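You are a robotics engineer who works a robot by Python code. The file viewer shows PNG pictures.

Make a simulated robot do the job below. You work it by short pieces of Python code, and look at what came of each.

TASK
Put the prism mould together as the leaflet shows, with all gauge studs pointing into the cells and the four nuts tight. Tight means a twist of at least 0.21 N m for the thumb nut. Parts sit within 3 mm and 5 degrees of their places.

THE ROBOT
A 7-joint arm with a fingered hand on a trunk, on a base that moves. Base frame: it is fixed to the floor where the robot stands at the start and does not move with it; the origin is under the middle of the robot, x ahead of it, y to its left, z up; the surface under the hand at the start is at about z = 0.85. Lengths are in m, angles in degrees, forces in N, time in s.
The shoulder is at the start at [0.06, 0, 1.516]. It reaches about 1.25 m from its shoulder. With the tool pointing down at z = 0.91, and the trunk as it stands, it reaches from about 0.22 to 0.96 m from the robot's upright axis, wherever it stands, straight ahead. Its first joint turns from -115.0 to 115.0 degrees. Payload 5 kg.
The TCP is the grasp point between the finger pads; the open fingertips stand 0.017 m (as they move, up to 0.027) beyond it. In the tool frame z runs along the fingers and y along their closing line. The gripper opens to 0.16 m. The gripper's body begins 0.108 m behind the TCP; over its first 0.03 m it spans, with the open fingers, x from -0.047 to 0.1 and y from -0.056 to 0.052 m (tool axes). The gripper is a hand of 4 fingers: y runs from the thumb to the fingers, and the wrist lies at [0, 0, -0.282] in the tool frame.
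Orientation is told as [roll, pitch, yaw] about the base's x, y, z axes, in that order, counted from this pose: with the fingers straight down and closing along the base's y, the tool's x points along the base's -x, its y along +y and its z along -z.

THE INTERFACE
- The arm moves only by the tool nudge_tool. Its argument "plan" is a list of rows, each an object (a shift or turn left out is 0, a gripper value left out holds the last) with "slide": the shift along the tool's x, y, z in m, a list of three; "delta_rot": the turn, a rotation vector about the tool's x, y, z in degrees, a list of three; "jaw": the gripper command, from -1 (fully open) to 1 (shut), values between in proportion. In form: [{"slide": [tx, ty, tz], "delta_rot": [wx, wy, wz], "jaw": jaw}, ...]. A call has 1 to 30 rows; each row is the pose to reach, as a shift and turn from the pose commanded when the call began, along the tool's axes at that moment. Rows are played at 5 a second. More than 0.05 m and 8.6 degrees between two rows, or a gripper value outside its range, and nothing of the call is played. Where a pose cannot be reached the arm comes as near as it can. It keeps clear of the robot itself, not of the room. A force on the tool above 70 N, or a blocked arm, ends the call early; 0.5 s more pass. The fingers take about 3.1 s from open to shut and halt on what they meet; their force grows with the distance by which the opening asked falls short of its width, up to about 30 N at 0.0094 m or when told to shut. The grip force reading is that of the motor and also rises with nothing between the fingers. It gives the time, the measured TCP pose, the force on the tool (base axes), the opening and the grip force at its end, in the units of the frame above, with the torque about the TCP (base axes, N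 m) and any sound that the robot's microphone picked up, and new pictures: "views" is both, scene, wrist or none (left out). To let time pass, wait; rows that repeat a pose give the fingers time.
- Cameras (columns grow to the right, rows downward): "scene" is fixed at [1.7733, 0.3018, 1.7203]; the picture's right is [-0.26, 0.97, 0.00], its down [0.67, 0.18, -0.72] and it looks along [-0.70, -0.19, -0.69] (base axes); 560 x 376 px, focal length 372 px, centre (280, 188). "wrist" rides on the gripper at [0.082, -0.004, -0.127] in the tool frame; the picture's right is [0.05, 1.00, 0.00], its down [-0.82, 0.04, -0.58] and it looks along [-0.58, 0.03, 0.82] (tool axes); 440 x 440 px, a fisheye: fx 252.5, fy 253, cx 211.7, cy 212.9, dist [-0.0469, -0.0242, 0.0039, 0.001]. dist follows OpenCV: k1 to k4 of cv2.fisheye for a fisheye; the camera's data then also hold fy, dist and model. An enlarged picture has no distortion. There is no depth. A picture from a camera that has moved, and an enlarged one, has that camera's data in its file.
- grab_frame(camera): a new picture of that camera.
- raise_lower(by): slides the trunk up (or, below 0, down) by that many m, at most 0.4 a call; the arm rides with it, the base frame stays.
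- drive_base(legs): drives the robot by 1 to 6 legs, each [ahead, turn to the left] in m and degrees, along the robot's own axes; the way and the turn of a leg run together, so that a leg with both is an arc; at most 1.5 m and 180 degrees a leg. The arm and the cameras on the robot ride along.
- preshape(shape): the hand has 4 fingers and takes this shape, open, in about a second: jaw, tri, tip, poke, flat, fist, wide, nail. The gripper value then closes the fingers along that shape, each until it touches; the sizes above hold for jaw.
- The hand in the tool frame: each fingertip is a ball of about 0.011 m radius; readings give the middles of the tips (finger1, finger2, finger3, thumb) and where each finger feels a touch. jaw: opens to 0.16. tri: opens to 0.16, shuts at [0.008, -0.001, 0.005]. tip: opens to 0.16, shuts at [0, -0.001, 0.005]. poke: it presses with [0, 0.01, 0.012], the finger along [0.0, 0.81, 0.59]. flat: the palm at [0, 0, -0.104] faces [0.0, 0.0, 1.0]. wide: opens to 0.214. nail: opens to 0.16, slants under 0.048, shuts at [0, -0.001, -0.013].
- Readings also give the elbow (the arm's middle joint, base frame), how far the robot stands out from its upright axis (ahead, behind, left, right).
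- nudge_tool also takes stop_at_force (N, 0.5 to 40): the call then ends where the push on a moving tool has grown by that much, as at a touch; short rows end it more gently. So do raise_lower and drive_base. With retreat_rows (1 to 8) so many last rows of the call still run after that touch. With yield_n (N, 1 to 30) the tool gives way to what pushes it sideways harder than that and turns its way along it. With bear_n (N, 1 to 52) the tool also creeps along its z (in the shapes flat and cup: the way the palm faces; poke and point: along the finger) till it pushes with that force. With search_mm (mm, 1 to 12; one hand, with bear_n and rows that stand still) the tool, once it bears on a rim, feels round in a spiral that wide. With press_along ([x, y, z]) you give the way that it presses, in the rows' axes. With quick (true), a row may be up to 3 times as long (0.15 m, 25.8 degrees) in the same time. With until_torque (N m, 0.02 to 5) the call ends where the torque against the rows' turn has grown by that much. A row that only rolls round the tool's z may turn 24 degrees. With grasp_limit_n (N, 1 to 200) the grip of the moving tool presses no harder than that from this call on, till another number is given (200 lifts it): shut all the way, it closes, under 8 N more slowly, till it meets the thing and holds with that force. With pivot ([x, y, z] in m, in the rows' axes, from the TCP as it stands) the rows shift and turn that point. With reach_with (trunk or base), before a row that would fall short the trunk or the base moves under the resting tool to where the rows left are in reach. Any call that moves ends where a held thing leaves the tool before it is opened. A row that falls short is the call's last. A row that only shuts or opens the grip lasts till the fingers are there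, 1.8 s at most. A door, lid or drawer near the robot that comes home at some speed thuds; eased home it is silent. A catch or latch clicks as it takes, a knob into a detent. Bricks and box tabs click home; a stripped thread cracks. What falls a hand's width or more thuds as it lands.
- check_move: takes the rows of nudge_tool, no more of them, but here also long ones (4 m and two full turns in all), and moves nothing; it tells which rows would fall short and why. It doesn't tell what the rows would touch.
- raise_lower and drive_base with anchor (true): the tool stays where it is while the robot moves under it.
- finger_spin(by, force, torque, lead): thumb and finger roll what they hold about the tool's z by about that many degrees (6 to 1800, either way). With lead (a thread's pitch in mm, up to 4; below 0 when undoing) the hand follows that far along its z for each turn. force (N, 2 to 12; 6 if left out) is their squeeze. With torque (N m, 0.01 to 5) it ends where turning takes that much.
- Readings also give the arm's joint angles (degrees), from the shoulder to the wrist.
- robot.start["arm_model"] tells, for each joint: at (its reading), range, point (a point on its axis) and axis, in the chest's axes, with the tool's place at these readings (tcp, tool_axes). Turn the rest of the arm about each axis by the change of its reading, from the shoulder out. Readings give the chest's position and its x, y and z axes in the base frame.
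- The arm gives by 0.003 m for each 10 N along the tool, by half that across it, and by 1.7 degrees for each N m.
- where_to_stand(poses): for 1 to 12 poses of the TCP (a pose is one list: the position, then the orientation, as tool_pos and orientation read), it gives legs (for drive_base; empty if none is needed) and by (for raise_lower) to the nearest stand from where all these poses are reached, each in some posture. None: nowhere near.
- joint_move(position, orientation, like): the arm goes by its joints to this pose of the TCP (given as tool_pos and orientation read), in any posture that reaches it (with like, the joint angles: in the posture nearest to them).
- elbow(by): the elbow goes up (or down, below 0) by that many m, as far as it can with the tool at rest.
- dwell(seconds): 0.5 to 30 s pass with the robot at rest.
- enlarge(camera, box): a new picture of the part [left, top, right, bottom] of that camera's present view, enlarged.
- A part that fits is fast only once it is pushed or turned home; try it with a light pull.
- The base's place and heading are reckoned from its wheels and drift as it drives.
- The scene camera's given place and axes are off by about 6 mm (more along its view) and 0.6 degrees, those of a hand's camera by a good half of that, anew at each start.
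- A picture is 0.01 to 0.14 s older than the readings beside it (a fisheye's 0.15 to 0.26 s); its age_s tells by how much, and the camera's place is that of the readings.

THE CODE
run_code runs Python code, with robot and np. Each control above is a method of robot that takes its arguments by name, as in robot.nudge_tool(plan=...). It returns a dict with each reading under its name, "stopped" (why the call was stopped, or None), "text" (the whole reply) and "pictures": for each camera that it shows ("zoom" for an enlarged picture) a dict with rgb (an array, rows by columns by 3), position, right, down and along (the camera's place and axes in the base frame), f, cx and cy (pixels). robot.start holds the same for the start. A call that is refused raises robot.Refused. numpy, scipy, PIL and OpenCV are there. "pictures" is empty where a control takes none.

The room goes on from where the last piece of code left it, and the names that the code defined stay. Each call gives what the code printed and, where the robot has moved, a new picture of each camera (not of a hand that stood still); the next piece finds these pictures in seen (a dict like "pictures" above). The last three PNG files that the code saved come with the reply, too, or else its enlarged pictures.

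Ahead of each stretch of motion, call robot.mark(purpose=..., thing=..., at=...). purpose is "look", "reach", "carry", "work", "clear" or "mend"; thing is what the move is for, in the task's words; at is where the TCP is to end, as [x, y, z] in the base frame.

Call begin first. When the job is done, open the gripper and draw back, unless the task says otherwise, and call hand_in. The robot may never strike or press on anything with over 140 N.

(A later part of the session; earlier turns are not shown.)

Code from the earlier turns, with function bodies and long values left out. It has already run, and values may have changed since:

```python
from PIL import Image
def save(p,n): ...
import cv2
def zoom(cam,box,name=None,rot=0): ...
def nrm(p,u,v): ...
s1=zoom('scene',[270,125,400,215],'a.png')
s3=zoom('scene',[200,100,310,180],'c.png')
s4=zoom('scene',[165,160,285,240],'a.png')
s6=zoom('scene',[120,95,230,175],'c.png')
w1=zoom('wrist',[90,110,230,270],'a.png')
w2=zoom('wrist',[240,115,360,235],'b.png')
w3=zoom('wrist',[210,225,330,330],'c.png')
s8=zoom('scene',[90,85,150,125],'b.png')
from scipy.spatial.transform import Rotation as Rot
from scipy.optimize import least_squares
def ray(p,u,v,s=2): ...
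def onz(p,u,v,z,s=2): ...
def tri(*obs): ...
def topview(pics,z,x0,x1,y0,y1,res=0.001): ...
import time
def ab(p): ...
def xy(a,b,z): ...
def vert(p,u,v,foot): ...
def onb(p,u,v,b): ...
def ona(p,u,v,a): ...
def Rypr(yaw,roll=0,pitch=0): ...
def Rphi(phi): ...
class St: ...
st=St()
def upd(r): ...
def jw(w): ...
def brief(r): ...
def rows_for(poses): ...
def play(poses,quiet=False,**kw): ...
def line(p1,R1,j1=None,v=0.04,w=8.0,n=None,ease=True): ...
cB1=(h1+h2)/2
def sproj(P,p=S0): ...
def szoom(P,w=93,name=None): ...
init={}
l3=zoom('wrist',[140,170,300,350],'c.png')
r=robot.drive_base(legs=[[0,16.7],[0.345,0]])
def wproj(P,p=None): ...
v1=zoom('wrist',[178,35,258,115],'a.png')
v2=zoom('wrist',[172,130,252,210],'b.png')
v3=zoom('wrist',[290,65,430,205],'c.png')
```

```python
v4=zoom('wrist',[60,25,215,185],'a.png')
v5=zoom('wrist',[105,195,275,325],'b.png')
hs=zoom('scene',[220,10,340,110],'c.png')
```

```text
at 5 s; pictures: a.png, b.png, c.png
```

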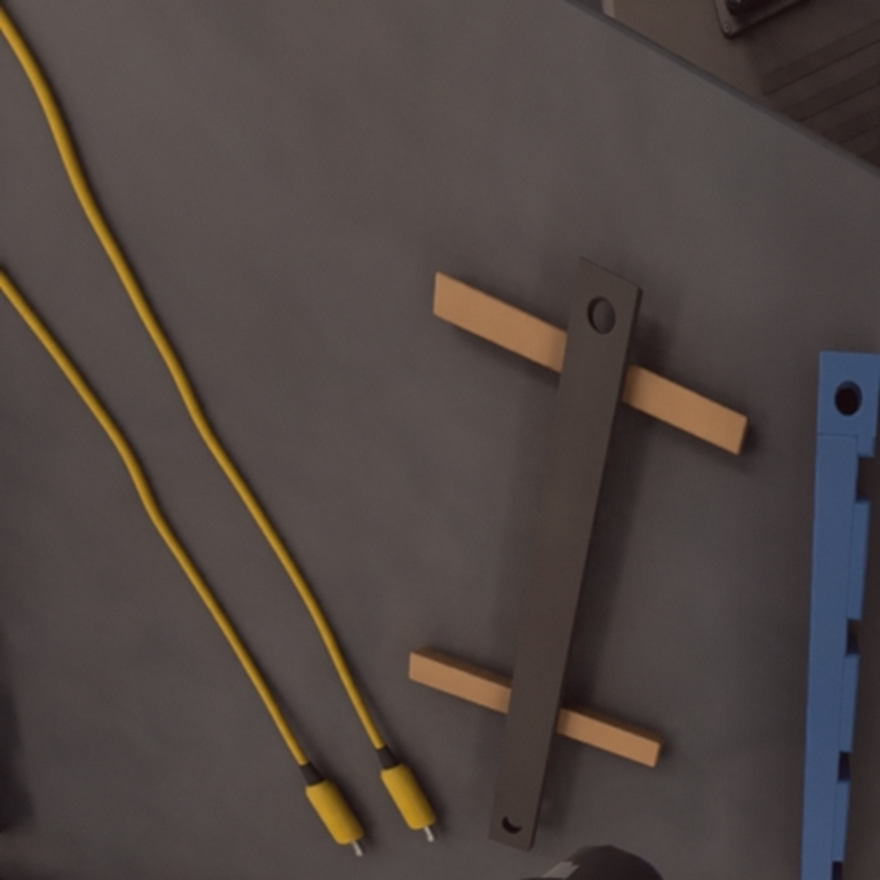

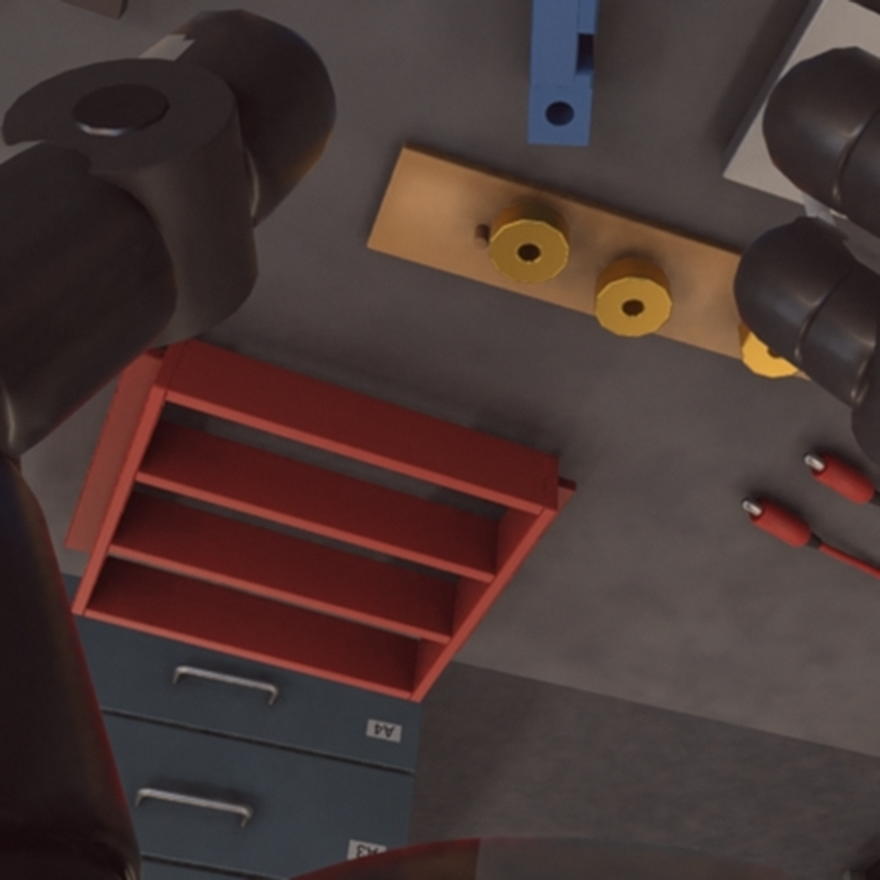

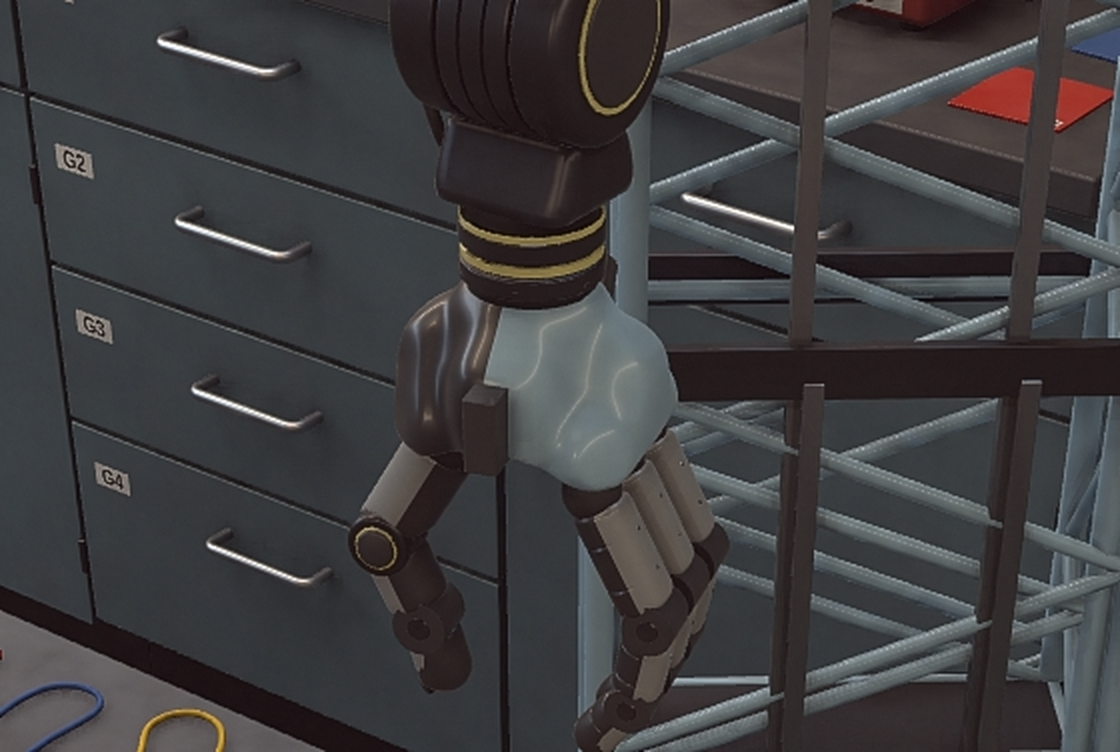

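```python
src=r'''
from scipy.ndimage import map_coordinates, gaussian_filter
PAR={};PRI={}
def setp(k,v,sig=None):
    PAR[k]=np.array(v,float)
    if sig is not None: PRI[k]=(np.array(v,float),np.broadcast_to(np.array(sig,float),np.shape(v)).copy())
class Mb:
    def __init__(s): s.P=[];s.T=[];s.r=[];s.B=[]
    def seg(s,a,b,n,rad=0.):
        a=np.array(a,float);b=np.array(b,float);u=(np.arange(n)+0.8)/(n+0.6)
        s.P.append(a+u[:,None]*(b-a));s.T.append(np.tile((b-a)/np.linalg.norm(b-a),(n,1)));s.r.append(np.full(n,rad))
    def circ(s,c,r,n):
        t=np.arange(n)*2*np.pi/n
        s.P.append(np.array(c)+r*np.stack([np.cos(t),np.sin(t),0*t],1));s.T.append(np.stack([-np.sin(t),np.cos(t),0*t],1));s.r.append(np.zeros(n))
    def cyl(s,c,r,z0,z1,n):
        for sg in (-1,1): s.seg([c[0],c[1],z0],[c[0],c[1],z1],n,sg*r)
    def box(s,lo,hi): s.B.append((np.array(lo,float),np.array(hi,float)))
    def done(s): s.P=np.concatenate(s.P);s.T=np.concatenate(s.T);s.r=np.concatenate(s.r);return s
def m_base(d):
    bx,by,t,px,py,pr,ph=d;m=Mb()
    for s in (-1,1):
        m.seg([-bx,s*by,0],[bx,s*by,0],16);m.seg([s*bx,-by,0],[s*bx,by,0],16)
        for q in (-1,1):
            m.cyl([s*px,q*py],pr,0.004,ph-0.004,10);m.circ([s*px,q*py,ph],pr-0.0009,8)
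    m.box([-bx,-by,-t],[bx,by,0]);return m.done()
def m_blue(d):
    L,w,h,hx,hr,sw,sd,sp=d;m=Mb()
    m.seg([-L,-w,0],[L,-w,0],22);m.seg([-L,-w,-h],[L,-w,-h],14)
    xs=[-L]+[c*sp+s*sw for c in (-1.5,-.5,.5,1.5) for s in (-1,1)]+[L]
    for i in range(0,10,2):
        m.seg([xs[i],w,0],[xs[i+1],w,0],4);m.seg([xs[i],w,-h],[xs[i+1],w,-h],3);m.box([xs[i],w-sd-0.001,-h],[xs[i+1],w,0])
    for i in range(1,9): m.seg([xs[i],w,-0.003],[xs[i],w,-h],3);m.seg([xs[i],w-sd,0],[xs[i],w,0],1)
    for i in range(1,9,2): m.seg([xs[i],w-sd,0],[xs[i+1],w-sd,0],2)
    for s in (-1,1):
        m.seg([s*L,-w,0],[s*L,w,0],4);m.seg([s*L,-w,-h],[s*L,w,-h],3);m.circ([s*hx,0,0],hr,14)
        for q in (-1,1): m.seg([s*L,q*w,0],[s*L,q*w,-h],4)
    m.box([-L,-w,-h],[L,w-sd,0]);return m.done()
def m_div(d):
    L,w,h,g0,g1,gd=d;m=Mb()
    for q in (-1,1):
        m.seg([-g0,q*w,0],[g0,q*w,0],16);m.seg([-g0,q*w,-h],[g0,q*w,-h],10)
        for s in (-1,1):
            m.seg([s*g1,q*w,0],[s*L,q*w,0],4);m.seg([s*g1,q*w,-h],[s*L,q*w,-h],3)
            for x in (g0,g1,L): m.seg([s*x,q*w,-0.003],[s*x,q*w,-h],4)
    for s in (-1,1):
        m.seg([s*L,-w,0],[s*L,w,0],3);m.seg([s*L,-w,-h],[s*L,w,-h],2)
        m.box([min(s*g1,s*L),-w,-h],[max(s*g1,s*L),w,0])
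    m.box([-g0,-w,-h],[g0,w,0]);m.box([-L+.001,-w+gd,-h],[L-.001,w-gd,0]);return m.done()
def m_plain(d,nx=8,ny=2,nz=5):
    L,w,h=d[:3];m=Mb()
    for q in (-1,1):
        for z in (0,-h): m.seg([-L,q*w,z],[L,q*w,z],nx);m.seg([q*L,-w,z],[q*L,w,z],ny)
        if nz:
            for s in (-1,1): m.seg([s*L,q*w,0],[s*L,q*w,-h],nz)
    m.box([-L,-w,-h],[L,w,0]);return m
def m_plate(d): return m_plain(d).done()
def m_bar(d):
    m=m_plain(d,18,4,0)
    for s in (-1,1): m.circ([s*d[3],0,0],d[4],14)
    return m.done()
def m_nut(d):
    m=Mb();m.circ([0,0,0],d[0],24);m.circ([0,0,0],d[1],14);return m.done()
def m_hop(d):
    X,Y,h,wt,we,ix,iw=d;m=Mb()
    for s in (-1,1):
        m.seg([s*X,-Y,0],[s*X,Y,0],12);m.seg([-X,s*Y,0],[X,s*Y,0],12)
        m.seg([s*(X-wt),-Y+we,0],[s*(X-wt),Y-we,0],8)
        for q in (-1,1):
            m.seg([s*(ix+q*iw),-Y+we,0],[s*(ix+q*iw),Y-we,0],8);m.seg([s*X,q*Y,0],[s*X,q*Y,-h],3)
        m.seg([s*X,-Y,-h],[s*X,Y,-h],8)
        m.box([min(s*X,s*(X-wt)),-Y,-h],[max(s*X,s*(X-wt)),Y,0]);m.box([s*ix-iw,-Y,-h],[s*ix+iw,Y,0]);m.box([-X,min(s*Y,s*(Y-we)),-h],[X,max(s*Y,s*(Y-we)),0])
    return m.done()
MK=dict(base=m_base,blue=m_blue,div=m_div,plate=m_plate,bar=m_bar,nut=m_nut,hop=m_hop)
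_mc={}
def model(kind):
    k=(kind,PAR['d_'+kind].tobytes())
    if k not in _mc:
        if len(_mc)>300:_mc.clear()
        _mc[k]=MK[kind](PAR['d_'+kind])
    return _mc[k]
OBJ={};VIEW={};OBS={}
def eul(v): return Rot.from_euler('xyz',v,degrees=True).as_matrix()
def addobj(name,kind,pos,yaw,sig=(.02,.02,.02,.05,.05,5),rp=(0,0)):
    OBJ[name]=kind;setp(name,[*pos,*rp,yaw],sig)
def opose(name): v=PAR[name];return v[:3],eul(v[3:])
def cpose(vn):
    V=VIEW[vn];c=PAR['cam_'+V['k']];p=V['p']+V['R']@c[:3];R=V['R']@Rot.from_rotvec(c[3:],degrees=True).as_matrix()
    if V['k']=='w':
        e=PAR['e_'+vn];E=Rot.from_rotvec(e[3:],degrees=True).as_matrix();p=V['tcp']+E@(p-V['tcp'])+e[:3];R=E@R
        if V.get('pre'):
            o=PAR['odo'];E=eul([0,0,o[2]]);p=E@p+[o[0],o[1],0];R=E@R
    return p,R
def addview(vn,k,tiles,tcp=None,pre=False,tR=None):
    p=tiles[0];R=np.stack([p['right'],p['down'],p['along']],1);U,_,Wt=np.linalg.svd(R);R=U@Wt
    VIEW[vn]=dict(k=k,p=p['position'].copy(),R=R,tiles=list(tiles),tcp=tcp,pre=pre,tR=tR)
    if k=='w': setp('e_'+vn,np.zeros(6),[.0004]*3+[.1]*3)
def tcp_of(vn):
    V=VIEW[vn];e=PAR['e_'+vn];return V['tcp']+e[:3],Rot.from_rotvec(e[3:],degrees=True).as_matrix()@V['tR']
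def visible(o,X,names):
    ok=np.ones(len(X),bool)
    for nm in names:
        p,R=opose(nm);ol=R.T@(o-p);D=(X-p)@R-ol;D[np.abs(D)<1e-9]=1e-9
        for lo,hi in model(OBJ[nm]).B:
            t0=(lo+0.0002-ol)/D;t1=(hi-0.0002-ol)/D
            tn=np.minimum(t0,t1).max(1);tf=np.maximum(t0,t1).min(1)
            ok&=~((tn<tf)&(tn<1)&(tf>0))
    return ok
def samples(vn,nm,occ=()):
    o,C=cpose(vn);p,R=opose(nm);m=model(OBJ[nm]);X=m.P@R.T+p;T=m.T@R.T
    N=np.cross(X-o,T);sn=np.linalg.norm(N,axis=1)/np.linalg.norm(X-o,axis=1);N/=np.linalg.norm(N,axis=1)[:,None];X=X+N*m.r[:,None]
    ok=visible(o,X,[nm,*occ])&(sn>0.15)
    Xc=(X-o)@C;ok&=Xc[:,2]>0.02
    return Xc,T@C,N@C,ok
def pix(t,Xc): return np.stack([Xc[...,0]/Xc[...,2]*t['f']+t['cx']-0.5,Xc[...,1]/Xc[...,2]*t['f']+t['cy']-0.5],-1)
def handmask(V,Xc):
    if V['k']!='w' or V.get('mask') is None: return np.ones(len(Xc),bool)
    rr=np.hypot(Xc[:,0],Xc[:,1]);t=np.arctan2(rr,Xc[:,2]);td=t*(1-0.0469*t**2-0.0242*t**4+0.0039*t**6+0.001*t**8)
    u=np.clip(252.5*td*Xc[:,0]/rr+211.7,0,439).astype(int);v=np.clip(253*td*Xc[:,1]/rr+212.9,0,439).astype(int)
    return ~V['mask'][v,u]
def measure(vn,nm,rng,occ=(),thr=6.,sel=None):
    V=VIEW[vn];Xc,T,N,ok=samples(vn,nm,occ);ok&=handmask(V,Xc)
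    if sel is not None: ok&=sel(model(OBJ[nm]).P)
    s=np.linspace(-rng,rng,41)*1.3;idx=[];pl=[];todo=ok.copy()
    for t in sorted(V['tiles'],key=lambda t:-t['f']):
        if 'g' not in t: t['g']=gaussian_filter(np.sqrt(t['rgb'].astype('f4')*255),(0.8,0.8,0))
        H,W=t['rgb'].shape[:2];I=np.where(todo)[0]
        if not len(I):break
        Q=Xc[I,None,None]+N[I,None,None]*s[None,:,None,None]+T[I,None,None]*np.linspace(-.0008,.0008,5)[None,None,:,None]
        uv=pix(t,Q);ins=((uv[...,0]>2)&(uv[...,0]<W-3)&(uv[...,1]>2)&(uv[...,1]<H-3)).all((1,2))
        if not ins.any():continue
        I=I[ins];uv=uv[ins];todo[I]=False
        pr=np.stack([map_coordinates(t['g'][...,c],[uv[...,1],uv[...,0]],order=1).mean(2) for c in range(3)],-1)
        g=np.linalg.norm(np.gradient(pr,axis=1),axis=2)
        step=np.linalg.norm(uv[:,21,2]-uv[:,20,2],axis=1);g=g/step[:,None]*3
        for j,i in enumerate(I):
            gg=g[j];pk=np.where((gg[1:-1]>=gg[:-2])&(gg[1:-1]>gg[2:])&(gg[1:-1]>thr))[0]+1
            if not len(pk):continue
            k=pk[np.argmax(np.sqrt(gg[pk])*np.exp(-0.5*(s[pk]/rng/0.8)**2))]
            d=0.5*(gg[k-1]-gg[k+1])/(gg[k-1]-2*gg[k]+gg[k+1]);off=s[k]+d*(s[1]-s[0])
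            mm=np.cross(Xc[i]+N[i]*off,T[i]);idx.append(i);pl.append(mm/np.linalg.norm(mm))
    OBS[(vn,nm)]=(np.array(idx,int),np.array(pl).reshape(-1,3))
PTS=[]
def addpt(vn,nm,loc,tile,u,v,s=2,w=2.):
    d=np.array([((u+.5)/s-tile['cx'])/tile['f'],((v+.5)/s-tile['cy'])/tile['f'],1]);PTS.append((vn,nm,loc,d/np.linalg.norm(d),w))
def resid(key,cp=None,op=None):
    vn,nm=key;I,pl=OBS[key];o,C=cp or cpose(vn);p,R=op or opose(nm);m=model(OBJ[nm])
    return (((m.P[I]@R.T+p-o)@C)*pl).sum(1)+m.r[I]
def solve(free,keys,sc=0.0003,pts=True,extra=None):
    free=list(dict.fromkeys(free));sz=[PAR[k].size for k in free];ofs=np.cumsum([0]+sz)
    sig=np.concatenate([PRI[k][1] for k in free]);x0=np.concatenate([PRI[k][0] for k in free]);xi=(np.concatenate([PAR[k] for k in free])-x0)/sig
    vs={k[0] for k in keys};ns={k[1] for k in keys}
    Pt=[q for q in PTS if pts and q[0] in VIEW and (q[1] in free or q[1] in ns) and (q[0] in vs or not keys)]
    def f(x):
        y=x0+x*sig
        for k,a,b in zip(free,ofs,ofs[1:]): PAR[k]=y[a:b].copy()
        cp={v:cpose(v) for v in vs|{q[0] for q in Pt}};op={n:opose(n) for n in ns|{q[1] for q in Pt}}
        r=[resid(k,cp[k[0]],op[k[1]]) for k in keys]
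        for vn,nm,loc,d,w in Pt:
            o,C=cp[vn];p,R=op[nm];l=loc() if callable(loc) else np.array(loc);r.append(np.cross((R@l+p-o)@C,d)*w)
        r=np.concatenate(r)/sc
        r=np.sign(r)*np.sqrt(np.log1p(r*r))*0.7
        return np.concatenate([r,x]+([extra()] if extra else []))
    s=least_squares(f,xi,method='lm' if False else 'trf',diff_step=None,x_scale='jac',max_nfev=25);f(s.x)
    try: cov=np.sqrt(np.diag(np.linalg.inv(s.jac.T@s.jac)))*sig
    except: cov=sig*np.nan
    return {k:cov[a:b] for k,a,b in zip(free,ofs,ofs[1:])}
def fit(free,keys,rngs=(.004,.002,.001,.0008),occ={},sel={},show=True,extra=None):
    for g in rngs:
        for vn,nm in keys: measure(vn,nm,g,occ.get(nm,()),sel=sel.get((vn,nm),sel.get(nm)))
        c=solve(free,keys,max(g/3,0.00025),extra=extra)
    if show:
        print(' '.join('%s/%s:%d,%.2f'%(k[0],k[1],len(OBS[k][0]),1000*np.median(np.abs(resid(k))) if len(OBS[k][0]) else -1) for k in keys))
    return c
def draw(vn,tile,names,fn=None,occ=(),s=2):
    im=cv2.resize(tile['rgb'],None,fx=s,fy=s,interpolation=cv2.INTER_CUBIC)
    for nm in names:
        Xc,T,N,ok=samples(vn,nm,[o for o in occ if o!=nm]);I=set(OBS.get((vn,nm),([],))[0])
        for i in np.where(ok)[0]:
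            a=(pix(tile,Xc[i]-T[i]*.0007)+.5)*s-.5;b=(pix(tile,Xc[i]+T[i]*.0007)+.5)*s-.5
            if np.abs(a).max()<5000: cv2.line(im,tuple((a*16).astype(int).tolist()),tuple((b*16).astype(int).tolist()),(0,255,0) if i in I else (255,0,255),1,cv2.LINE_AA,4)
    if fn: Image.fromarray(im).save(fn)
    return im
def wtiles(X,size=64):
    uv=np.atleast_2d(wproj(X,st.w));uv=uv[(uv>0).all(1)&(uv<440).all(1)&(np.hypot(uv[:,0]-211.7,uv[:,1]-212.9)<262)];out=[];step=size-22
    for i,j in sorted({(int(u//step),int(v//step)) for u,v in uv}):
        x=int(np.clip(i*step-11,0,440-size));y=int(np.clip(j*step-11,0,440-size))
        try: out.append(zoom('wrist',[x,y,x+size,y+size]))
        except Exception as e: pass
    return out
def opts(names): return np.concatenate([model(OBJ[n]).P@opose(n)[1].T+opose(n)[0] for n in names])
def snapw(vn,names,size=72,mask=None):
    st.w=robot.grab_frame(camera='wrist')['pictures']['wrist']
    X=opts(names);c=PAR['cam_w'];Rw=np.stack([st.w['right'],st.w['down'],st.w['along']],1)
    addview(vn,'w',wtiles(X-Rw@c[:3],size),st.p.copy(),tR=st.R.copy());VIEW[vn]['full']=st.w;VIEW[vn]['mask']=mask
def polymask(polys):
    m=np.zeros((440,440),np.uint8)
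    for p in polys: cv2.fillPoly(m,[np.array(p,np.int32)],1)
    return m>0
def show(nm): v=PAR[nm];print(nm,'ab',ab(v[:3]),'rp',v[3:5].round(2),'phi %.2f'%(v[5]+22.5))
'''
exec(src)
setp('cam_w',np.zeros(6),[.002]*3+[.22]*3);setp('cam_s',np.zeros(6),[.005,.005,.009,.5,.5,.5]);setp('odo',np.zeros(3),[.006,.006,.5])
setp('d_base',[.120,.139,.010,.1005,.1188,.004,.065],[.002,.002,1e-5,.002,.002,.0005,.005])
setp('d_blue',[.1105,.010,.040,.1005,.0047,.0066,.006,.052],[.002,.001,.001,.002,.001,.001,.001,.0005])
setp('d_div',[.1135,.006,.040,.080,.0875,.003],[.003,.001,.001,.001,.002,1e-5])
setp('d_plate',[.0225,.003,.040],[.002,.001,.001])
setp('d_bar',[.1105,.010,.006,.1005,.0047],[.002,.001,.001,.002,.001])
setp('d_nut',[.0145,.004],[.002,.001])
setp('d_hop',[.083,.085,.030,.006,.004,.026,.003],[.003,.003,.003,.002,.002,.001,.002])
q=lambda p,u,v:onz(p,u,v,0.89)
A,B=q(v1,441,266),q(v2,426,738);print(A,B,np.linalg.norm(A-B));ex=(B-A)/np.linalg.norm(B-A);ey=np.cross([0,0,1],ex)
for p,u,v in [(v1,375,153),(v1,519,162),(v1,408,265),(v1,475,268),(v1,503,406),(v1,464,404),(v1,495,510),(v1,474,795),(v2,540,166),(v2,532,268),(v2,511,551),(v2,505,640),(v2,352,807),(v2,493,813)]:
    d=q(p,u,v)-(A+B)/2;print(round(d@ex,4),round(d@ey,4),end=' | ')
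print()
print('tri',tri((v1,441,266),(s3,850,265)),tri((v2,426,738),(s3,681,553)))
print('bar',tri((v4,601,314),(s3,677,243)),tri((v4,512,825),(s3,355,470)))
print('base corner',tri((v3,201,618),(s1,424,147)),tri((v3,485,768),(s1,978,390)),tri((v5,725,176),(s1,106,421)))
print('post top',tri((v3,254,673),(s1,449,71)),tri((v3,523,810),(s1,938,277)))
print('nut',tri((v5,529,252),(s4,876,132)),tri((v5,633,307),(s4,955,200)))
```

```text
[0.5987 0.0107 0.89  ] [ 0.7965 -0.0025  0.89  ] 0.19821027862800625
-0.1107 -0.0096 | -0.1107 0.0097 | -0.099 -0.0045 | -0.0991 0.0047 | -0.0836 0.0099 | -0.0836 0.0043 | -0.071 0.0099 | -0.0323 0.0098 | 0.0188 0.0098 | 0.0315 0.0098 | 0.0701 0.0097 | 0.0833 0.0098 | 0.1108 -0.0097 | 0.1109 0.0099 | 
tri (array([0.5989, 0.0102, 0.8923]), [np.float64(0.0005), np.float64(0.0005)]) (array([ 0.7965, -0.0038,  0.8906]), [np.float64(0.0014), np.float64(0.0014)])
bar (array([ 0.5748, -0.0715,  0.8727]), [np.float64(0.0013), np.float64(0.0013)]) (array([ 0.7572, -0.1499,  0.8703]), [np.float64(0.0019), np.float64(0.0019)])
base corner (array([0.6209, 0.1453, 0.8644]), [np.float64(0.0006), np.float64(0.0006)]) (array([0.7266, 0.402 , 0.8635]), [np.float64(0.0001), np.float64(0.0001)]) (array([0.8402, 0.0546, 0.8635]), [np.float64(0.0013), np.float64(0.0013)])
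post top (array([0.6458, 0.1569, 0.9259]), [np.float64(0.0003), np.float64(0.0003)]) (array([0.735 , 0.3748, 0.9252]), [np.float64(0.0002), np.float64(0.0002)])
nut (array([ 0.8648, -0.0165,  0.875 ]), [np.float64(0.0014), np.float64(0.0014)]) (array([0.8923, 0.0219, 0.8746]), [np.float64(0.0013), np.float64(0.0013)])
at 5 s; pictures: none, as the robot has not moved
```

```python
addview('s0','s',list(init.values())+[s8])
addview('w0','w',[w1,w2,w3],np.array(robot.start['tool_pos']),pre=True,tR=Rypr(0,0,-0.1))
addview('w1','w',[l3],np.array([0.3196,-0.198,1.0702]),pre=True,tR=Rypr(-20.7,-0.1,-0.3))
def two(A,B): return (A+B)/2,np.degrees(np.arctan2(*(B-A)[1::-1]))
addobj('B1','blue',*two(np.array([0.5989,0.0102,0.891]),np.array([0.7965,-0.0038,0.891])))
addobj('B2','blue',*two(np.array([0.571,-0.3419,0.891]),np.array([0.7495,-0.4297,0.891])))
addobj('bar1','bar',*two(np.array([0.5748,-0.0715,0.871]),np.array([0.7572,-0.1499,0.871])))
addobj('base','base',[0.783,0.2285,0.862],-22.5)
PAR['d_blue'][3]=PAR['d_bar'][3]=PAR['d_base'][3]=0.0995
hx=lambda s,k:(lambda:np.array([s*PAR['d_'+k][3],0,0]))
st.w=seen['wrist']
HM=polymask([[(0,230),(60,215),(100,190),(135,172),(162,180),(160,210),(135,260),(105,270),(140,345),(290,345),(295,300),(245,240),(250,190),(258,145),(285,135),(345,160),(395,200),(410,330),(440,340),(440,440),(0,440)]])
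snapw('w2',['B1','bar1','base'],mask=HM);VIEW['w2']['tiles']+=[v1,v2,v4,v5]
PTS.clear()
for nm,k,sg,obs in [('B1','blue',-1,[('w2',v1,441,266),('s0',s3,850,265)]),('B1','blue',1,[('w2',v2,426,738),('s0',s3,681,553)]),
  ('B2','blue',-1,[('w0',w1,586,191),('s0',s6,845,160),('w1',l3,254,458)]),('B2','blue',1,[('w0',w1,389,603),('s0',s6,469,361),('w1',l3,229,697)]),
  ('bar1','bar',-1,[('w2',v4,601,314),('s0',s3,677,243),('w0',w2,549,289)]),('bar1','bar',1,[('w2',v4,512,825),('s0',s3,355,470),('w0',w2,179,756),('w1',l3,730,583)])]:
    for vn,t,u,v in obs: addpt(vn,nm,hx(sg,k),t,u,v)
bc=lambda s,q:(lambda:np.array([s*PAR['d_base'][0],q*PAR['d_base'][1],0]))
pt=lambda s,q:(lambda:np.array([s*PAR['d_base'][3],q*PAR['d_base'][4],PAR['d_base'][6]]))
for loc,obs in [(bc(-1,-1),[('w2',v3,201,618),('s0',s1,424,147)]),(bc(-1,1),[('w2',v3,485,768),('s0',s1,978,390)]),(bc(1,-1),[('w2',v5,725,176),('s0',s1,106,421)]),(bc(1,1),[('s0',s1,693,721)]),
   (pt(-1,-1),[('w2',v3,254,673),('s0',s1,449,71)]),(pt(-1,1),[('w2',v3,523,810),('s0',s1,938,277)]),(pt(1,1),[('s0',s1,690,550)]),(pt(1,-1),[('s0',s1,177,301)])]:
    for vn,t,u,v in obs: addpt(vn,'base',loc,t,u,v,w=1)
def ties():
    z=PAR['base'][2]-0.010
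    return np.array([PAR['d_blue'][3]-PAR['d_base'][3],PAR['d_bar'][3]-PAR['d_base'][3],PAR['B1'][2]-PAR['d_blue'][2]-z,PAR['B2'][2]-PAR['d_blue'][2]-z,PAR['d_blue'][2]-0.04,PAR['d_blue'][7]-0.052])/0.0001
free=['cam_w','cam_s','odo','e_w0','e_w1','e_w2','B1','B2','bar1','base','d_base','d_blue','d_bar']
solve(free,[],0.001,extra=ties)
for k in free: print(k,PAR[k])
PTS0=list(PTS);PTS.clear()
keys=[('s0','B1'),('s0','B2'),('s0','bar1'),('s0','base'),('w0','B2'),('w0','bar1'),('w1','B2'),('w2','B1'),('w2','bar1'),('w2','base')]
t0=time.time();c=fit(free,keys,(.0015,.001,.0008),extra=ties);print(time.time()-t0)
for k in free: print(k,PAR[k],c[k])
draw('s0',init['base'],['base','B1'],'a.png');draw('w2',v1,['B1'],'b.png');draw('s0',init['bar1'],['bar1','B1','B2'],'c.png');
```

```text
cam_w [ 0.0005 -0.0006 -0.001  -0.1531 -0.0515 -0.0703]
cam_s [ 0.0032  0.0039 -0.0062 -0.1008 -0.0901  0.1448]
odo [-0.0021  0.0015  0.0764]
e_w0 [-0.0002 -0.     -0.     -0.0141  0.0468  0.0026]
e_w1 [ 0.0001  0.      0.0001 -0.0068 -0.0936  0.0236]
e_w2 [-0.     -0.     -0.0001 -0.0302  0.0088 -0.0221]
B1 [ 0.6991  0.0044  0.8858  0.     -0.0014 -3.9614]
B2 [  0.6616  -0.385    0.8858   0.      -0.0012 -25.9035]
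bar1 [  0.6668  -0.1108   0.8657   0.       0.0013 -23.0221]
base [  0.7855   0.2315   0.8558   0.0013   0.0021 -22.6664]
d_base [0.1197 0.1396 0.01   0.1007 0.1187 0.004  0.0642]
d_blue [0.1105 0.01   0.04   0.1007 0.0047 0.0066 0.006  0.052 ]
d_bar [0.1105 0.01   0.006  0.1007 0.0047]
s0/B1:144,0.27 s0/B2:143,0.14 s0/bar1:92,0.05 s0/base:151,0.14 w0/B2:131,0.16 w0/bar1:90,0.12 w1/B2:146,0.18 w2/B1:103,0.09 w2/bar1:75,0.11 w2/base:83,0.14
11.032183408737183
cam_w [ 0.0019 -0.0003 -0.0008 -0.123  -0.236  -0.1603] [0.0016 0.0017 0.0018 0.0756 0.1003 0.1251]
cam_s [ 0.0051  0.0038 -0.0034 -0.0628 -0.1787  0.0461] [0.003  0.002  0.0026 0.0409 0.1124 0.1055]
odo [-0.0013  0.0009  0.149 ] [0.0011 0.0016 0.1198]
e_w0 [-0.0003  0.      0.0002  0.0268  0.1157 -0.0001] [0.0004 0.0004 0.0003 0.0776 0.0754 0.0732]
e_w1 [ 0.0003  0.      0.0002 -0.0547 -0.0872  0.0396] [0.0004 0.0004 0.0004 0.0844 0.0741 0.0713]
e_w2 [-0.     -0.     -0.0004 -0.0775 -0.0412 -0.047 ] [0.0004 0.0004 0.0003 0.076  0.0814 0.0917]
B1 [ 0.6992  0.0043  0.8866 -0.0022  0.014  -3.9051] [0.0017 0.0016 0.002  0.0487 0.0412 0.1527]
B2 [  0.6626  -0.3846   0.8867   0.0254  -0.011  -25.8999] [0.0023 0.0019 0.002  0.0473 0.0378 0.1564]
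bar1 [  0.6668  -0.111    0.8664   0.0071  -0.0215 -23.1041] [0.0018 0.0017 0.002  0.0497 0.0378 0.155 ]
base [  0.7853   0.2303   0.8569  -0.026    0.0301 -22.4822] [0.0016 0.0015 0.002  0.0376 0.0428 0.1516]
d_base [0.1192 0.139  0.01   0.1003 0.1185 0.0039 0.065 ] [0.0003 0.0003 0.     0.0002 0.0002 0.     0.0002]
d_blue [0.1122 0.01   0.0399 0.1003 0.0044 0.0065 0.0055 0.0521] [0.0002 0.     0.0001 0.0002 0.     0.0001 0.0001 0.0001]
d_bar [0.1122 0.01   0.0075 0.1003 0.0046] [0.0002 0.0001 0.0001 0.0002 0.0001]
at 5 s; pictures: a.png, b.png, c.png
```

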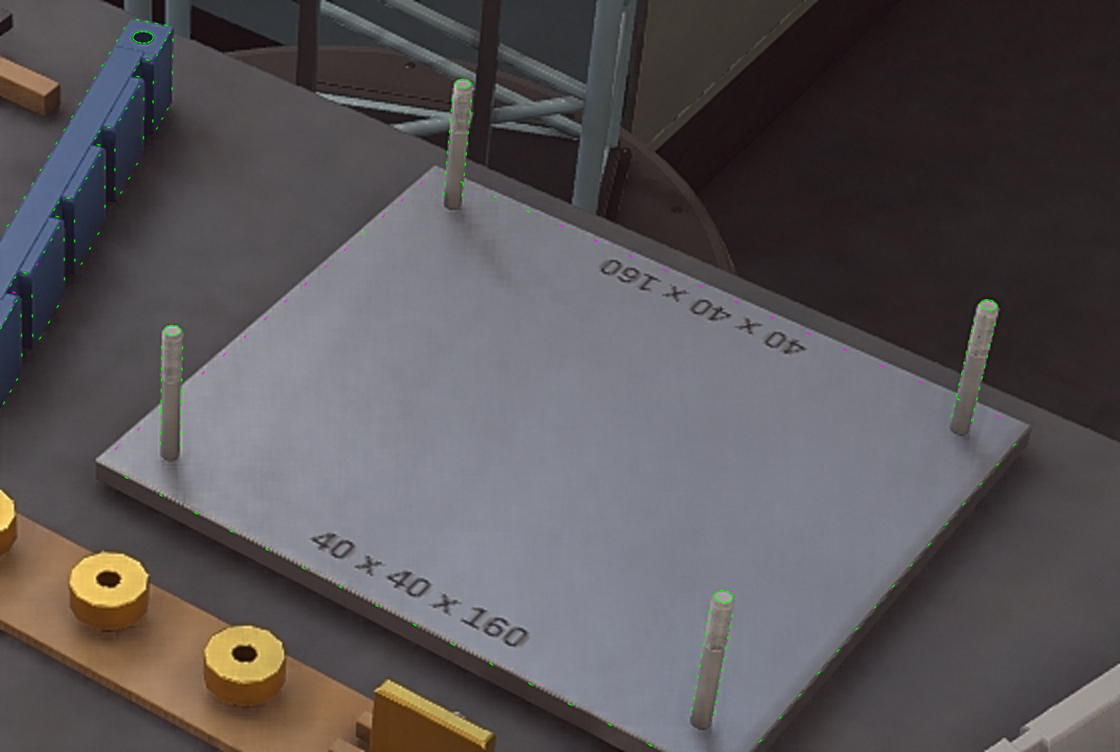

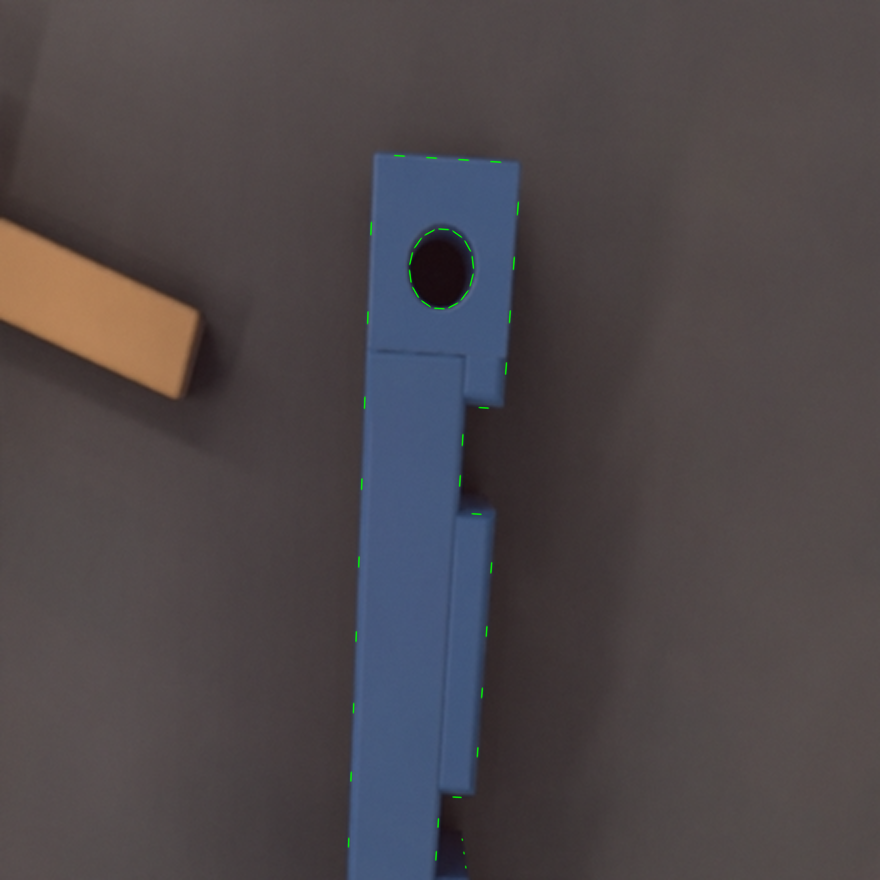

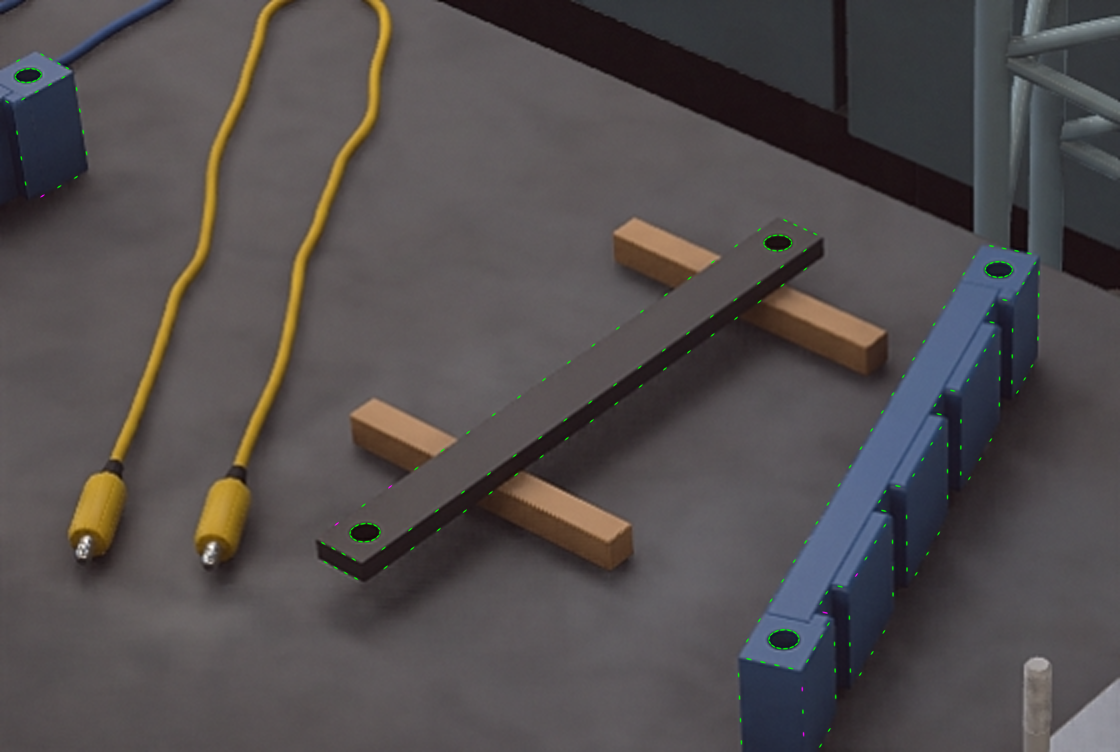

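```python
def fl(p): return [float(x) for x in p]
p,R=opose('B1');g=p+R@np.array([-0.014,0.0015,-0.010]);Rg=Rypr(PAR['B1'][5])
robot.mark(purpose='reach',thing='first blue end plate',at=fl(g))
r=play(line(g,Rg,jw(0.042),v=0.035));print(r['fingertips'],st.p-g)
```

```text
t=7.5 ab [0.6297 0.2692 0.8781] rp [-0.1, -0.1] phi 18.6 F [0.1, 0.0, -0.2] M [0.0, 0.0, 0.01] open 0.0428 gf 0.1 q [35.5, 76.7, -0.6, 131.1, -1.2, -28.0, -104.1]  
    joints allow a turn about the tool's z of: [240.0, -160.0]
[[0.0307, 0.0313, 0.005], [0.0002, 0.0319, 0.006], [-0.03, 0.0318, 0.006], [0.0001, -0.033, 0.0034]] [-0.0005  0.001   0.0015]
at 7 s; pictures: scene, wrist
```

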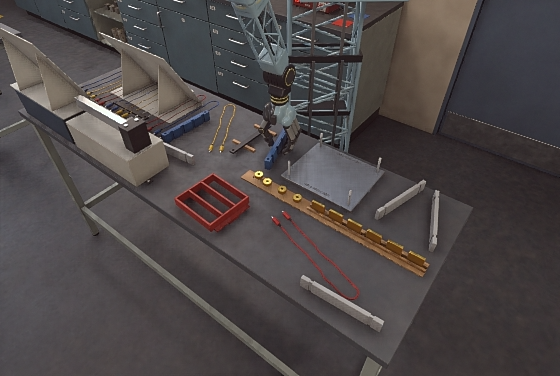

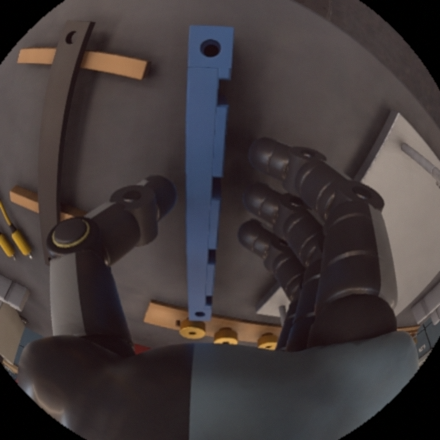

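```python
src2=r'''
def automask(tips,extra=0.0):
    c=np.array([0.082,-0.004,-0.127]);Rc=np.array([[0.051,0.9987,0],[-0.8154,0.0412,-0.5775],[-0.5767,0.0299,0.8163]])
    m=np.zeros((440,440),np.uint8);m[340:]=1
    for i,t in enumerate(tips):
        t=np.array(t);s=-1 if i==3 else 1
        ch=[(t,.0125),(t+[0,s*.016,-.016],.0165),(np.array([t[0],s*max(abs(t[1])+.03,.062) if i<3 else -max(abs(t[1])+.025,.055),-.055]),.019),(np.array([t[0],s*.04,-.105]),.02)]
        for (a,ra),(b,rb) in zip(ch,ch[1:]):
            for u in np.linspace(0,1,12):
                X=Rc@(a+(b-a)*u-c);rr=np.hypot(X[0],X[1]);th=np.arctan2(rr,X[2]);td=th*(1-0.0469*th**2-0.0242*th**4)
                cv2.circle(m,(int(252.5*td*X[0]/rr+211.7),int(253*td*X[1]/rr+212.9)),int(253*(ra+(rb-ra)*u+extra)/np.linalg.norm(X)),1,-1)
    return m>0
def sw(vn,names,size=72): snapw(vn,names,size,automask(st.r['fingertips']))
def sync(g=0.6,gr=0.4):
    st.cp=st.cp+g*(st.p-st.cp);st.cR=st.cR@Rot.from_rotvec(gr*Rot.from_matrix(st.cR.T@st.R).as_rotvec()).as_matrix()
def drawfull(vn,names,fn,occ=()):
    V=VIEW[vn];im=V['full']['rgb'].copy();im[V['mask']]//=2;im=cv2.resize(im,None,fx=2,fy=2,interpolation=cv2.INTER_CUBIC)
    for nm in names:
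        Xc,T,N,ok=samples(vn,nm,[o for o in occ if o!=nm]);I=set(OBS.get((vn,nm),([],))[0])
        uv=wproj(Xc,dict(position=np.zeros(3),right=np.eye(3)[0],down=np.eye(3)[1],along=np.eye(3)[2],f=252.5,fy=253,cx=211.7,cy=212.9,dist=V['full']['dist']))
        for i in np.where(ok)[0]: cv2.circle(im,tuple((uv[i]*2).astype(int).tolist()),1,(0,255,0) if i in I else (255,0,255),-1)
    Image.fromarray(im).save(fn)
'''
exec(src2);sync()
sw('w3',['B1','bar1','base'])
keys+=[('w3','B1'),('w3','bar1'),('w3','base')];free+=['e_w3']
solve(['e_w3'],[('w2','B1')]);fit(['e_w3'],keys[-3:],(.003,.0015))
c=fit(free,keys,(.001,.0008),extra=ties)
for k in free: print(k,PAR[k],c[k])
drawfull('w3',['B1','bar1','base'],'a.png')
p,R=opose('B1');print('in tool',st.R.T@(p-st.p))
```

```text
w3/B1:99,0.12 w3/bar1:58,0.12 w3/base:28,0.34
s0/B1:141,0.23 s0/B2:144,0.11 s0/bar1:92,0.06 s0/base:139,0.12 w0/B2:130,0.18 w0/bar1:91,0.12 w1/B2:148,0.19 w2/B1:103,0.06 w2/bar1:75,0.10 w2/base:83,0.09 w3/B1:100,0.06 w3/bar1:61,0.06 w3/base:34,0.08
cam_w [ 0.0019  0.0001 -0.0002  0.0435 -0.2879 -0.1539] [0.0016 0.0017 0.0018 0.0654 0.0944 0.1217]
cam_s [ 0.0065  0.001  -0.0003 -0.1074 -0.2072 -0.0469] [0.0029 0.0019 0.0024 0.0394 0.1084 0.1017]
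odo [-0.0028  0.0002  0.2795] [0.001  0.0014 0.1051]
e_w0 [-0.0003  0.      0.0001  0.0175  0.0629  0.0136] [0.0004 0.0004 0.0003 0.0755 0.0729 0.0732]
e_w1 [ 0.0003 -0.      0.0004 -0.0981 -0.1866  0.0328] [0.0004 0.0004 0.0004 0.0834 0.0703 0.0713]
e_w2 [-0.0009 -0.0001 -0.0001  0.0005  0.1612  0.0244] [0.0003 0.0003 0.0003 0.0655 0.073  0.069 ]
B1 [ 0.697   0.0042  0.8864 -0.0015  0.0183 -3.8513] [0.0016 0.0015 0.0019 0.0485 0.0393 0.1464]
B2 [  0.6613  -0.3841   0.8865   0.0208  -0.0023 -25.815 ] [0.0022 0.0017 0.0019 0.0471 0.0373 0.1511]
bar1 [  0.6648  -0.111    0.8662   0.0078  -0.0124 -23.0213] [0.0018 0.0016 0.0019 0.0496 0.0374 0.1491]
base [  0.7833   0.2301   0.8566  -0.0137   0.0413 -22.4222] [0.0015 0.0015 0.0019 0.0372 0.0407 0.1464]
d_base [0.1196 0.1385 0.01   0.1001 0.1183 0.0038 0.0658] [0.0002 0.0002 0.     0.0002 0.0002 0.     0.0002]
d_blue [0.112  0.01   0.0399 0.1001 0.0045 0.0065 0.0055 0.0521] [0.0002 0.     0.0001 0.0002 0.     0.0001 0.0001 0.0001]
d_bar [0.112  0.0099 0.0075 0.1001 0.0046] [0.0002 0.     0.0001 0.0002 0.0001]
e_w3 [ 0.0009  0.0001 -0.0003 -0.059  -0.0055 -0.0851] [0.0003 0.0003 0.0003 0.0709 0.0687 0.0694]
in tool [-0.0124 -0.0027 -0.0083]
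at 7 s; pictures: a.png
```

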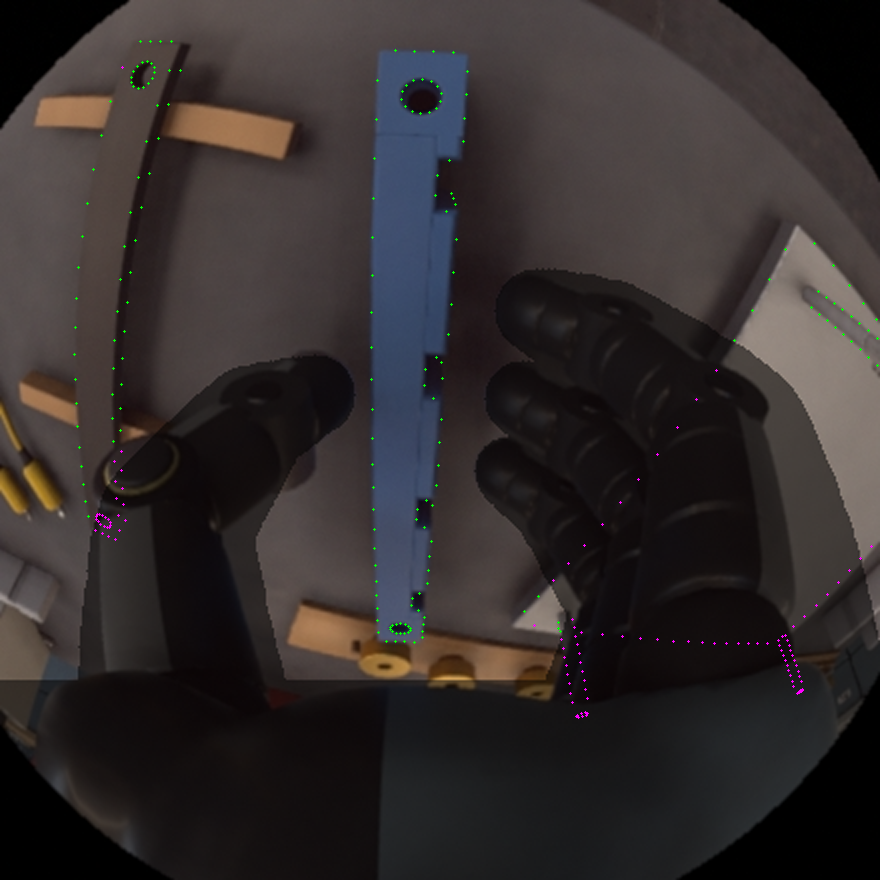

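```python
src3=r'''
def path(wps,R1=None,j1=None,rad=0.04,v=0.042,w=7.8,rs=(0.0,1.0),js=(0.0,0.8),v0=0.012,v1=0.008,acc=0.012,dyaw=None):
    pts=[st.cp]+[np.array(q,float) for q in wps];D=[pts[0]]
    for i in range(1,len(pts)-1):
        a,b,c=pts[i-1:i+2];la,lc=np.linalg.norm(b-a),np.linalg.norm(c-b)
        rr=rad[i-1] if np.ndim(rad) else rad
        s=b+(a-b)/la*min(rr,la*(0.95 if i==1 else .5));e=b+(c-b)/lc*min(rr,lc*(0.95 if i==len(pts)-2 else .5))
        D+=[(1-u)**2*s+2*u*(1-u)*b+u*u*e for u in np.linspace(0,1,15)]
    D=np.array(D+[pts[-1]]);S=np.r_[0,np.cumsum(np.linalg.norm(np.diff(D,axis=0),axis=1))];L=S[-1]
    R1=st.cR if R1 is None else R1;Ra=st.cR
    if dyaw is None: dyaw=0
    Rz=lambda a:eul([0,0,a]);rv=Rot.from_matrix((Rz(dyaw)@Ra).T@R1).as_rotvec();ang=abs(dyaw)+np.degrees(np.linalg.norm(rv))
    s=np.linspace(0,L,600);u=np.clip((s/L-rs[0])/(rs[1]-rs[0]),0,1);u=0.6*u+0.4*(3*u*u-2*u**3)
    vm=np.minimum(v,w/np.maximum(np.gradient(u,s)*ang,1e-6));ds=s[1]
    vm[0]=min(vm[0],v0);vm[-1]=min(vm[-1],v1)
    for i in range(1,600): vm[i]=min(vm[i],np.sqrt(vm[i-1]**2+2*acc*ds))
    for i in range(598,-1,-1): vm[i]=min(vm[i],np.sqrt(vm[i+1]**2+2*acc*ds))
    T=np.r_[0,np.cumsum(ds*2/(vm[1:]+vm[:-1]))];N=max(1,int(np.ceil(T[-1])));out=[]
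    for k in range(1,N+1):
        x=np.interp(T[-1]*k/N,T,s);q=np.array([np.interp(x,S,D[:,i]) for i in range(3)]);uu=np.interp(x,s,u)
        j=None if j1 is None else st.jaw+(j1-st.jaw)*np.clip((x/L-js[0])/(js[1]-js[0]),0,1)
        out.append((q,Rz(dyaw*uu)@Ra@Rot.from_rotvec(rv*uu).as_matrix(),j))
    return out
def run(P,**kw):
    r=None
    while P:
        n=len(P) if len(P)<=30 else (len(P)+1)//2
        r=play(P[:n],quiet=len(P)>n,**kw);P=P[n:]
        if r['stopped']:
            if P: brief(r)
            break
    return r
def phi_of(R): return np.degrees(np.arctan2(-R[1,0],-R[0,0]))+22.5
def inhand(nm,vn=None):
    p,R=opose(nm);tp,tR=tcp_of(vn) if vn else (st.p,st.R)
    return tR.T@(p-tp),tR.T@R
def setpose(nm,p,R,sig):
    setp(nm,[*p,*Rot.from_matrix(R).as_euler('xyz',degrees=True)],sig)
def follow(nm,ih,sig=(.004,.004,.004,3,3,3)): setpose(nm,st.p+st.R@ih[0],st.R@ih[1],sig)
def tool_for(p,R,ih):
    Rt=R@ih[1].T;return p-Rt@ih[0],Rt
def mp(x,y,z,yaw=0):
    p,R=opose('base');R=eul([0,0,PAR['base'][5]]);return p+R@np.array([x,y,z]),R@eul([0,0,yaw])
def inmould(nm):
    p,R=opose(nm);pb,Rb=opose('base');return Rb.T@(p-pb),Rot.from_matrix(Rb.T@R).as_euler('xyz',degrees=True)
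def ss(vn,P,w=93):
    addview(vn,'s',[szoom(q,w) for q in np.atleast_2d(P)])
UP=np.array([0,0,1.])
'''
exec(src3)
r=play([(st.cp+st.cR@np.array([0,-0.0015,0.001]),st.cR,1.0)]);print(r['fingertips'])
ih=inhand('B1')
if 0.012<r['opening']<0.024:
    tp,tR=tool_for(*mp(0,-PAR['d_base'][4],0.04+0.0658+0.008),ih)
    robot.mark(purpose='carry',thing='first blue end plate',at=fl(tp-UP*0.074))
    r=run(path([np.r_[st.cp[:2],tp[2]+0.012],tp],tR,rs=(0.25,1),v=0.03,rad=0.04));print(r['fingertips'])
```

```text
t=8.2 ab [0.6293 0.2674 0.8757] rp [-0.1, -0.2] phi 18.6 F [-1.0, 0.3, 0.7] M [0.02, 0.0, 0.01] open 0.0323 gf 0.1 q [35.7, 77.0, -0.7, 130.9, -1.4, -28.1, -104.1]  
    joints allow a turn about the tool's z of: [240.0, -160.0]
[[0.0299, 0.026, 0.0063], [-0.0002, 0.0256, 0.0054], [-0.0299, 0.0261, 0.0062], [0.0003, -0.0281, 0.0036]]
at 8 s; pictures: scene, wrist
```

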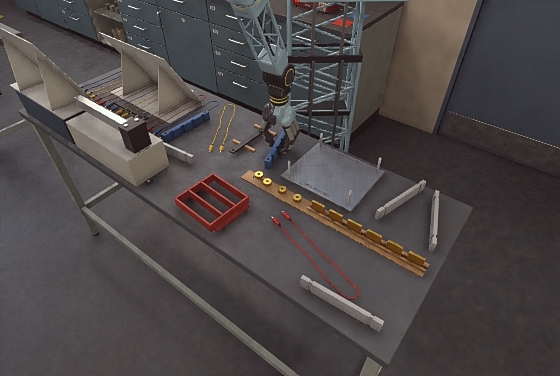

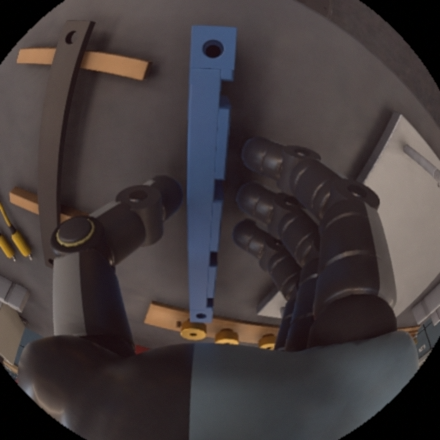

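```python
r=play([(st.cp,st.cR,1.0)]*2);print(r['fingertips'])
ih=inhand('B1')
if 0.012<r['opening']<0.024:
    tp,tR=tool_for(*mp(0,-PAR['d_base'][4],0.04+0.0658+0.008),ih)
    robot.mark(purpose='carry',thing='first blue end plate',at=fl(tp-UP*0.074))
    r=run(path([np.r_[st.cp[:2],tp[2]+0.012],tp],tR,rs=(0.25,1),v=0.03,rad=0.04));print(r['fingertips'])
```

```text
t=10.1 ab [0.6294 0.2673 0.8755] rp [-0.1, -0.2] phi 18.6 F [0.3, 0.1, -0.3] M [-0.02, -0.01, -0.03] open 0.0168 gf 30.5 q [35.8, 77.0, -0.7, 130.9, -1.5, -28.1, -104.1]  
    mean force: [0.12, -0.36, 0.17]
    touch: [[0.0299, 0.0066, 0.0062], [-0.0005, 0.0081, 0.0059], [-0.0308, 0.0086, 0.0057], [-0.0008, -0.012, 0.0021]]
    joints allow a turn about the tool's z of: [240.0, -160.0]
[[0.0303, 0.0152, 0.0052], [-0.0003, 0.0157, 0.0059], [-0.0302, 0.0152, 0.0056], [-0.0003, -0.023, 0.0035]]
t=13.1 ab [0.6248 0.3953 0.9589] rp [0.1, -0.3] phi 0.2 F [-0.6, -0.3, -4.2] M [0.0, 0.02, -0.01] open 0.0168 gf 30.4 q [24.2, 66.2, 8.2, 136.2, 19.0, -23.6, -89.5]  
    touch: [[0.0291, 0.0068, 0.0062], [0.0, 0.0077, 0.0058], [-0.0297, 0.0084, 0.0061], [-0.0003, -0.0118, 0.003]]
    joints allow a turn about the tool's z of: [270.0, -200.0]
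[[0.0303, 0.0152, 0.0052], [-0.0003, 0.0157, 0.0059], [-0.0302, 0.0152, 0.0056], [-0.0003, -0.023, 0.0035]]
at 13 s; pictures: scene, wrist
```

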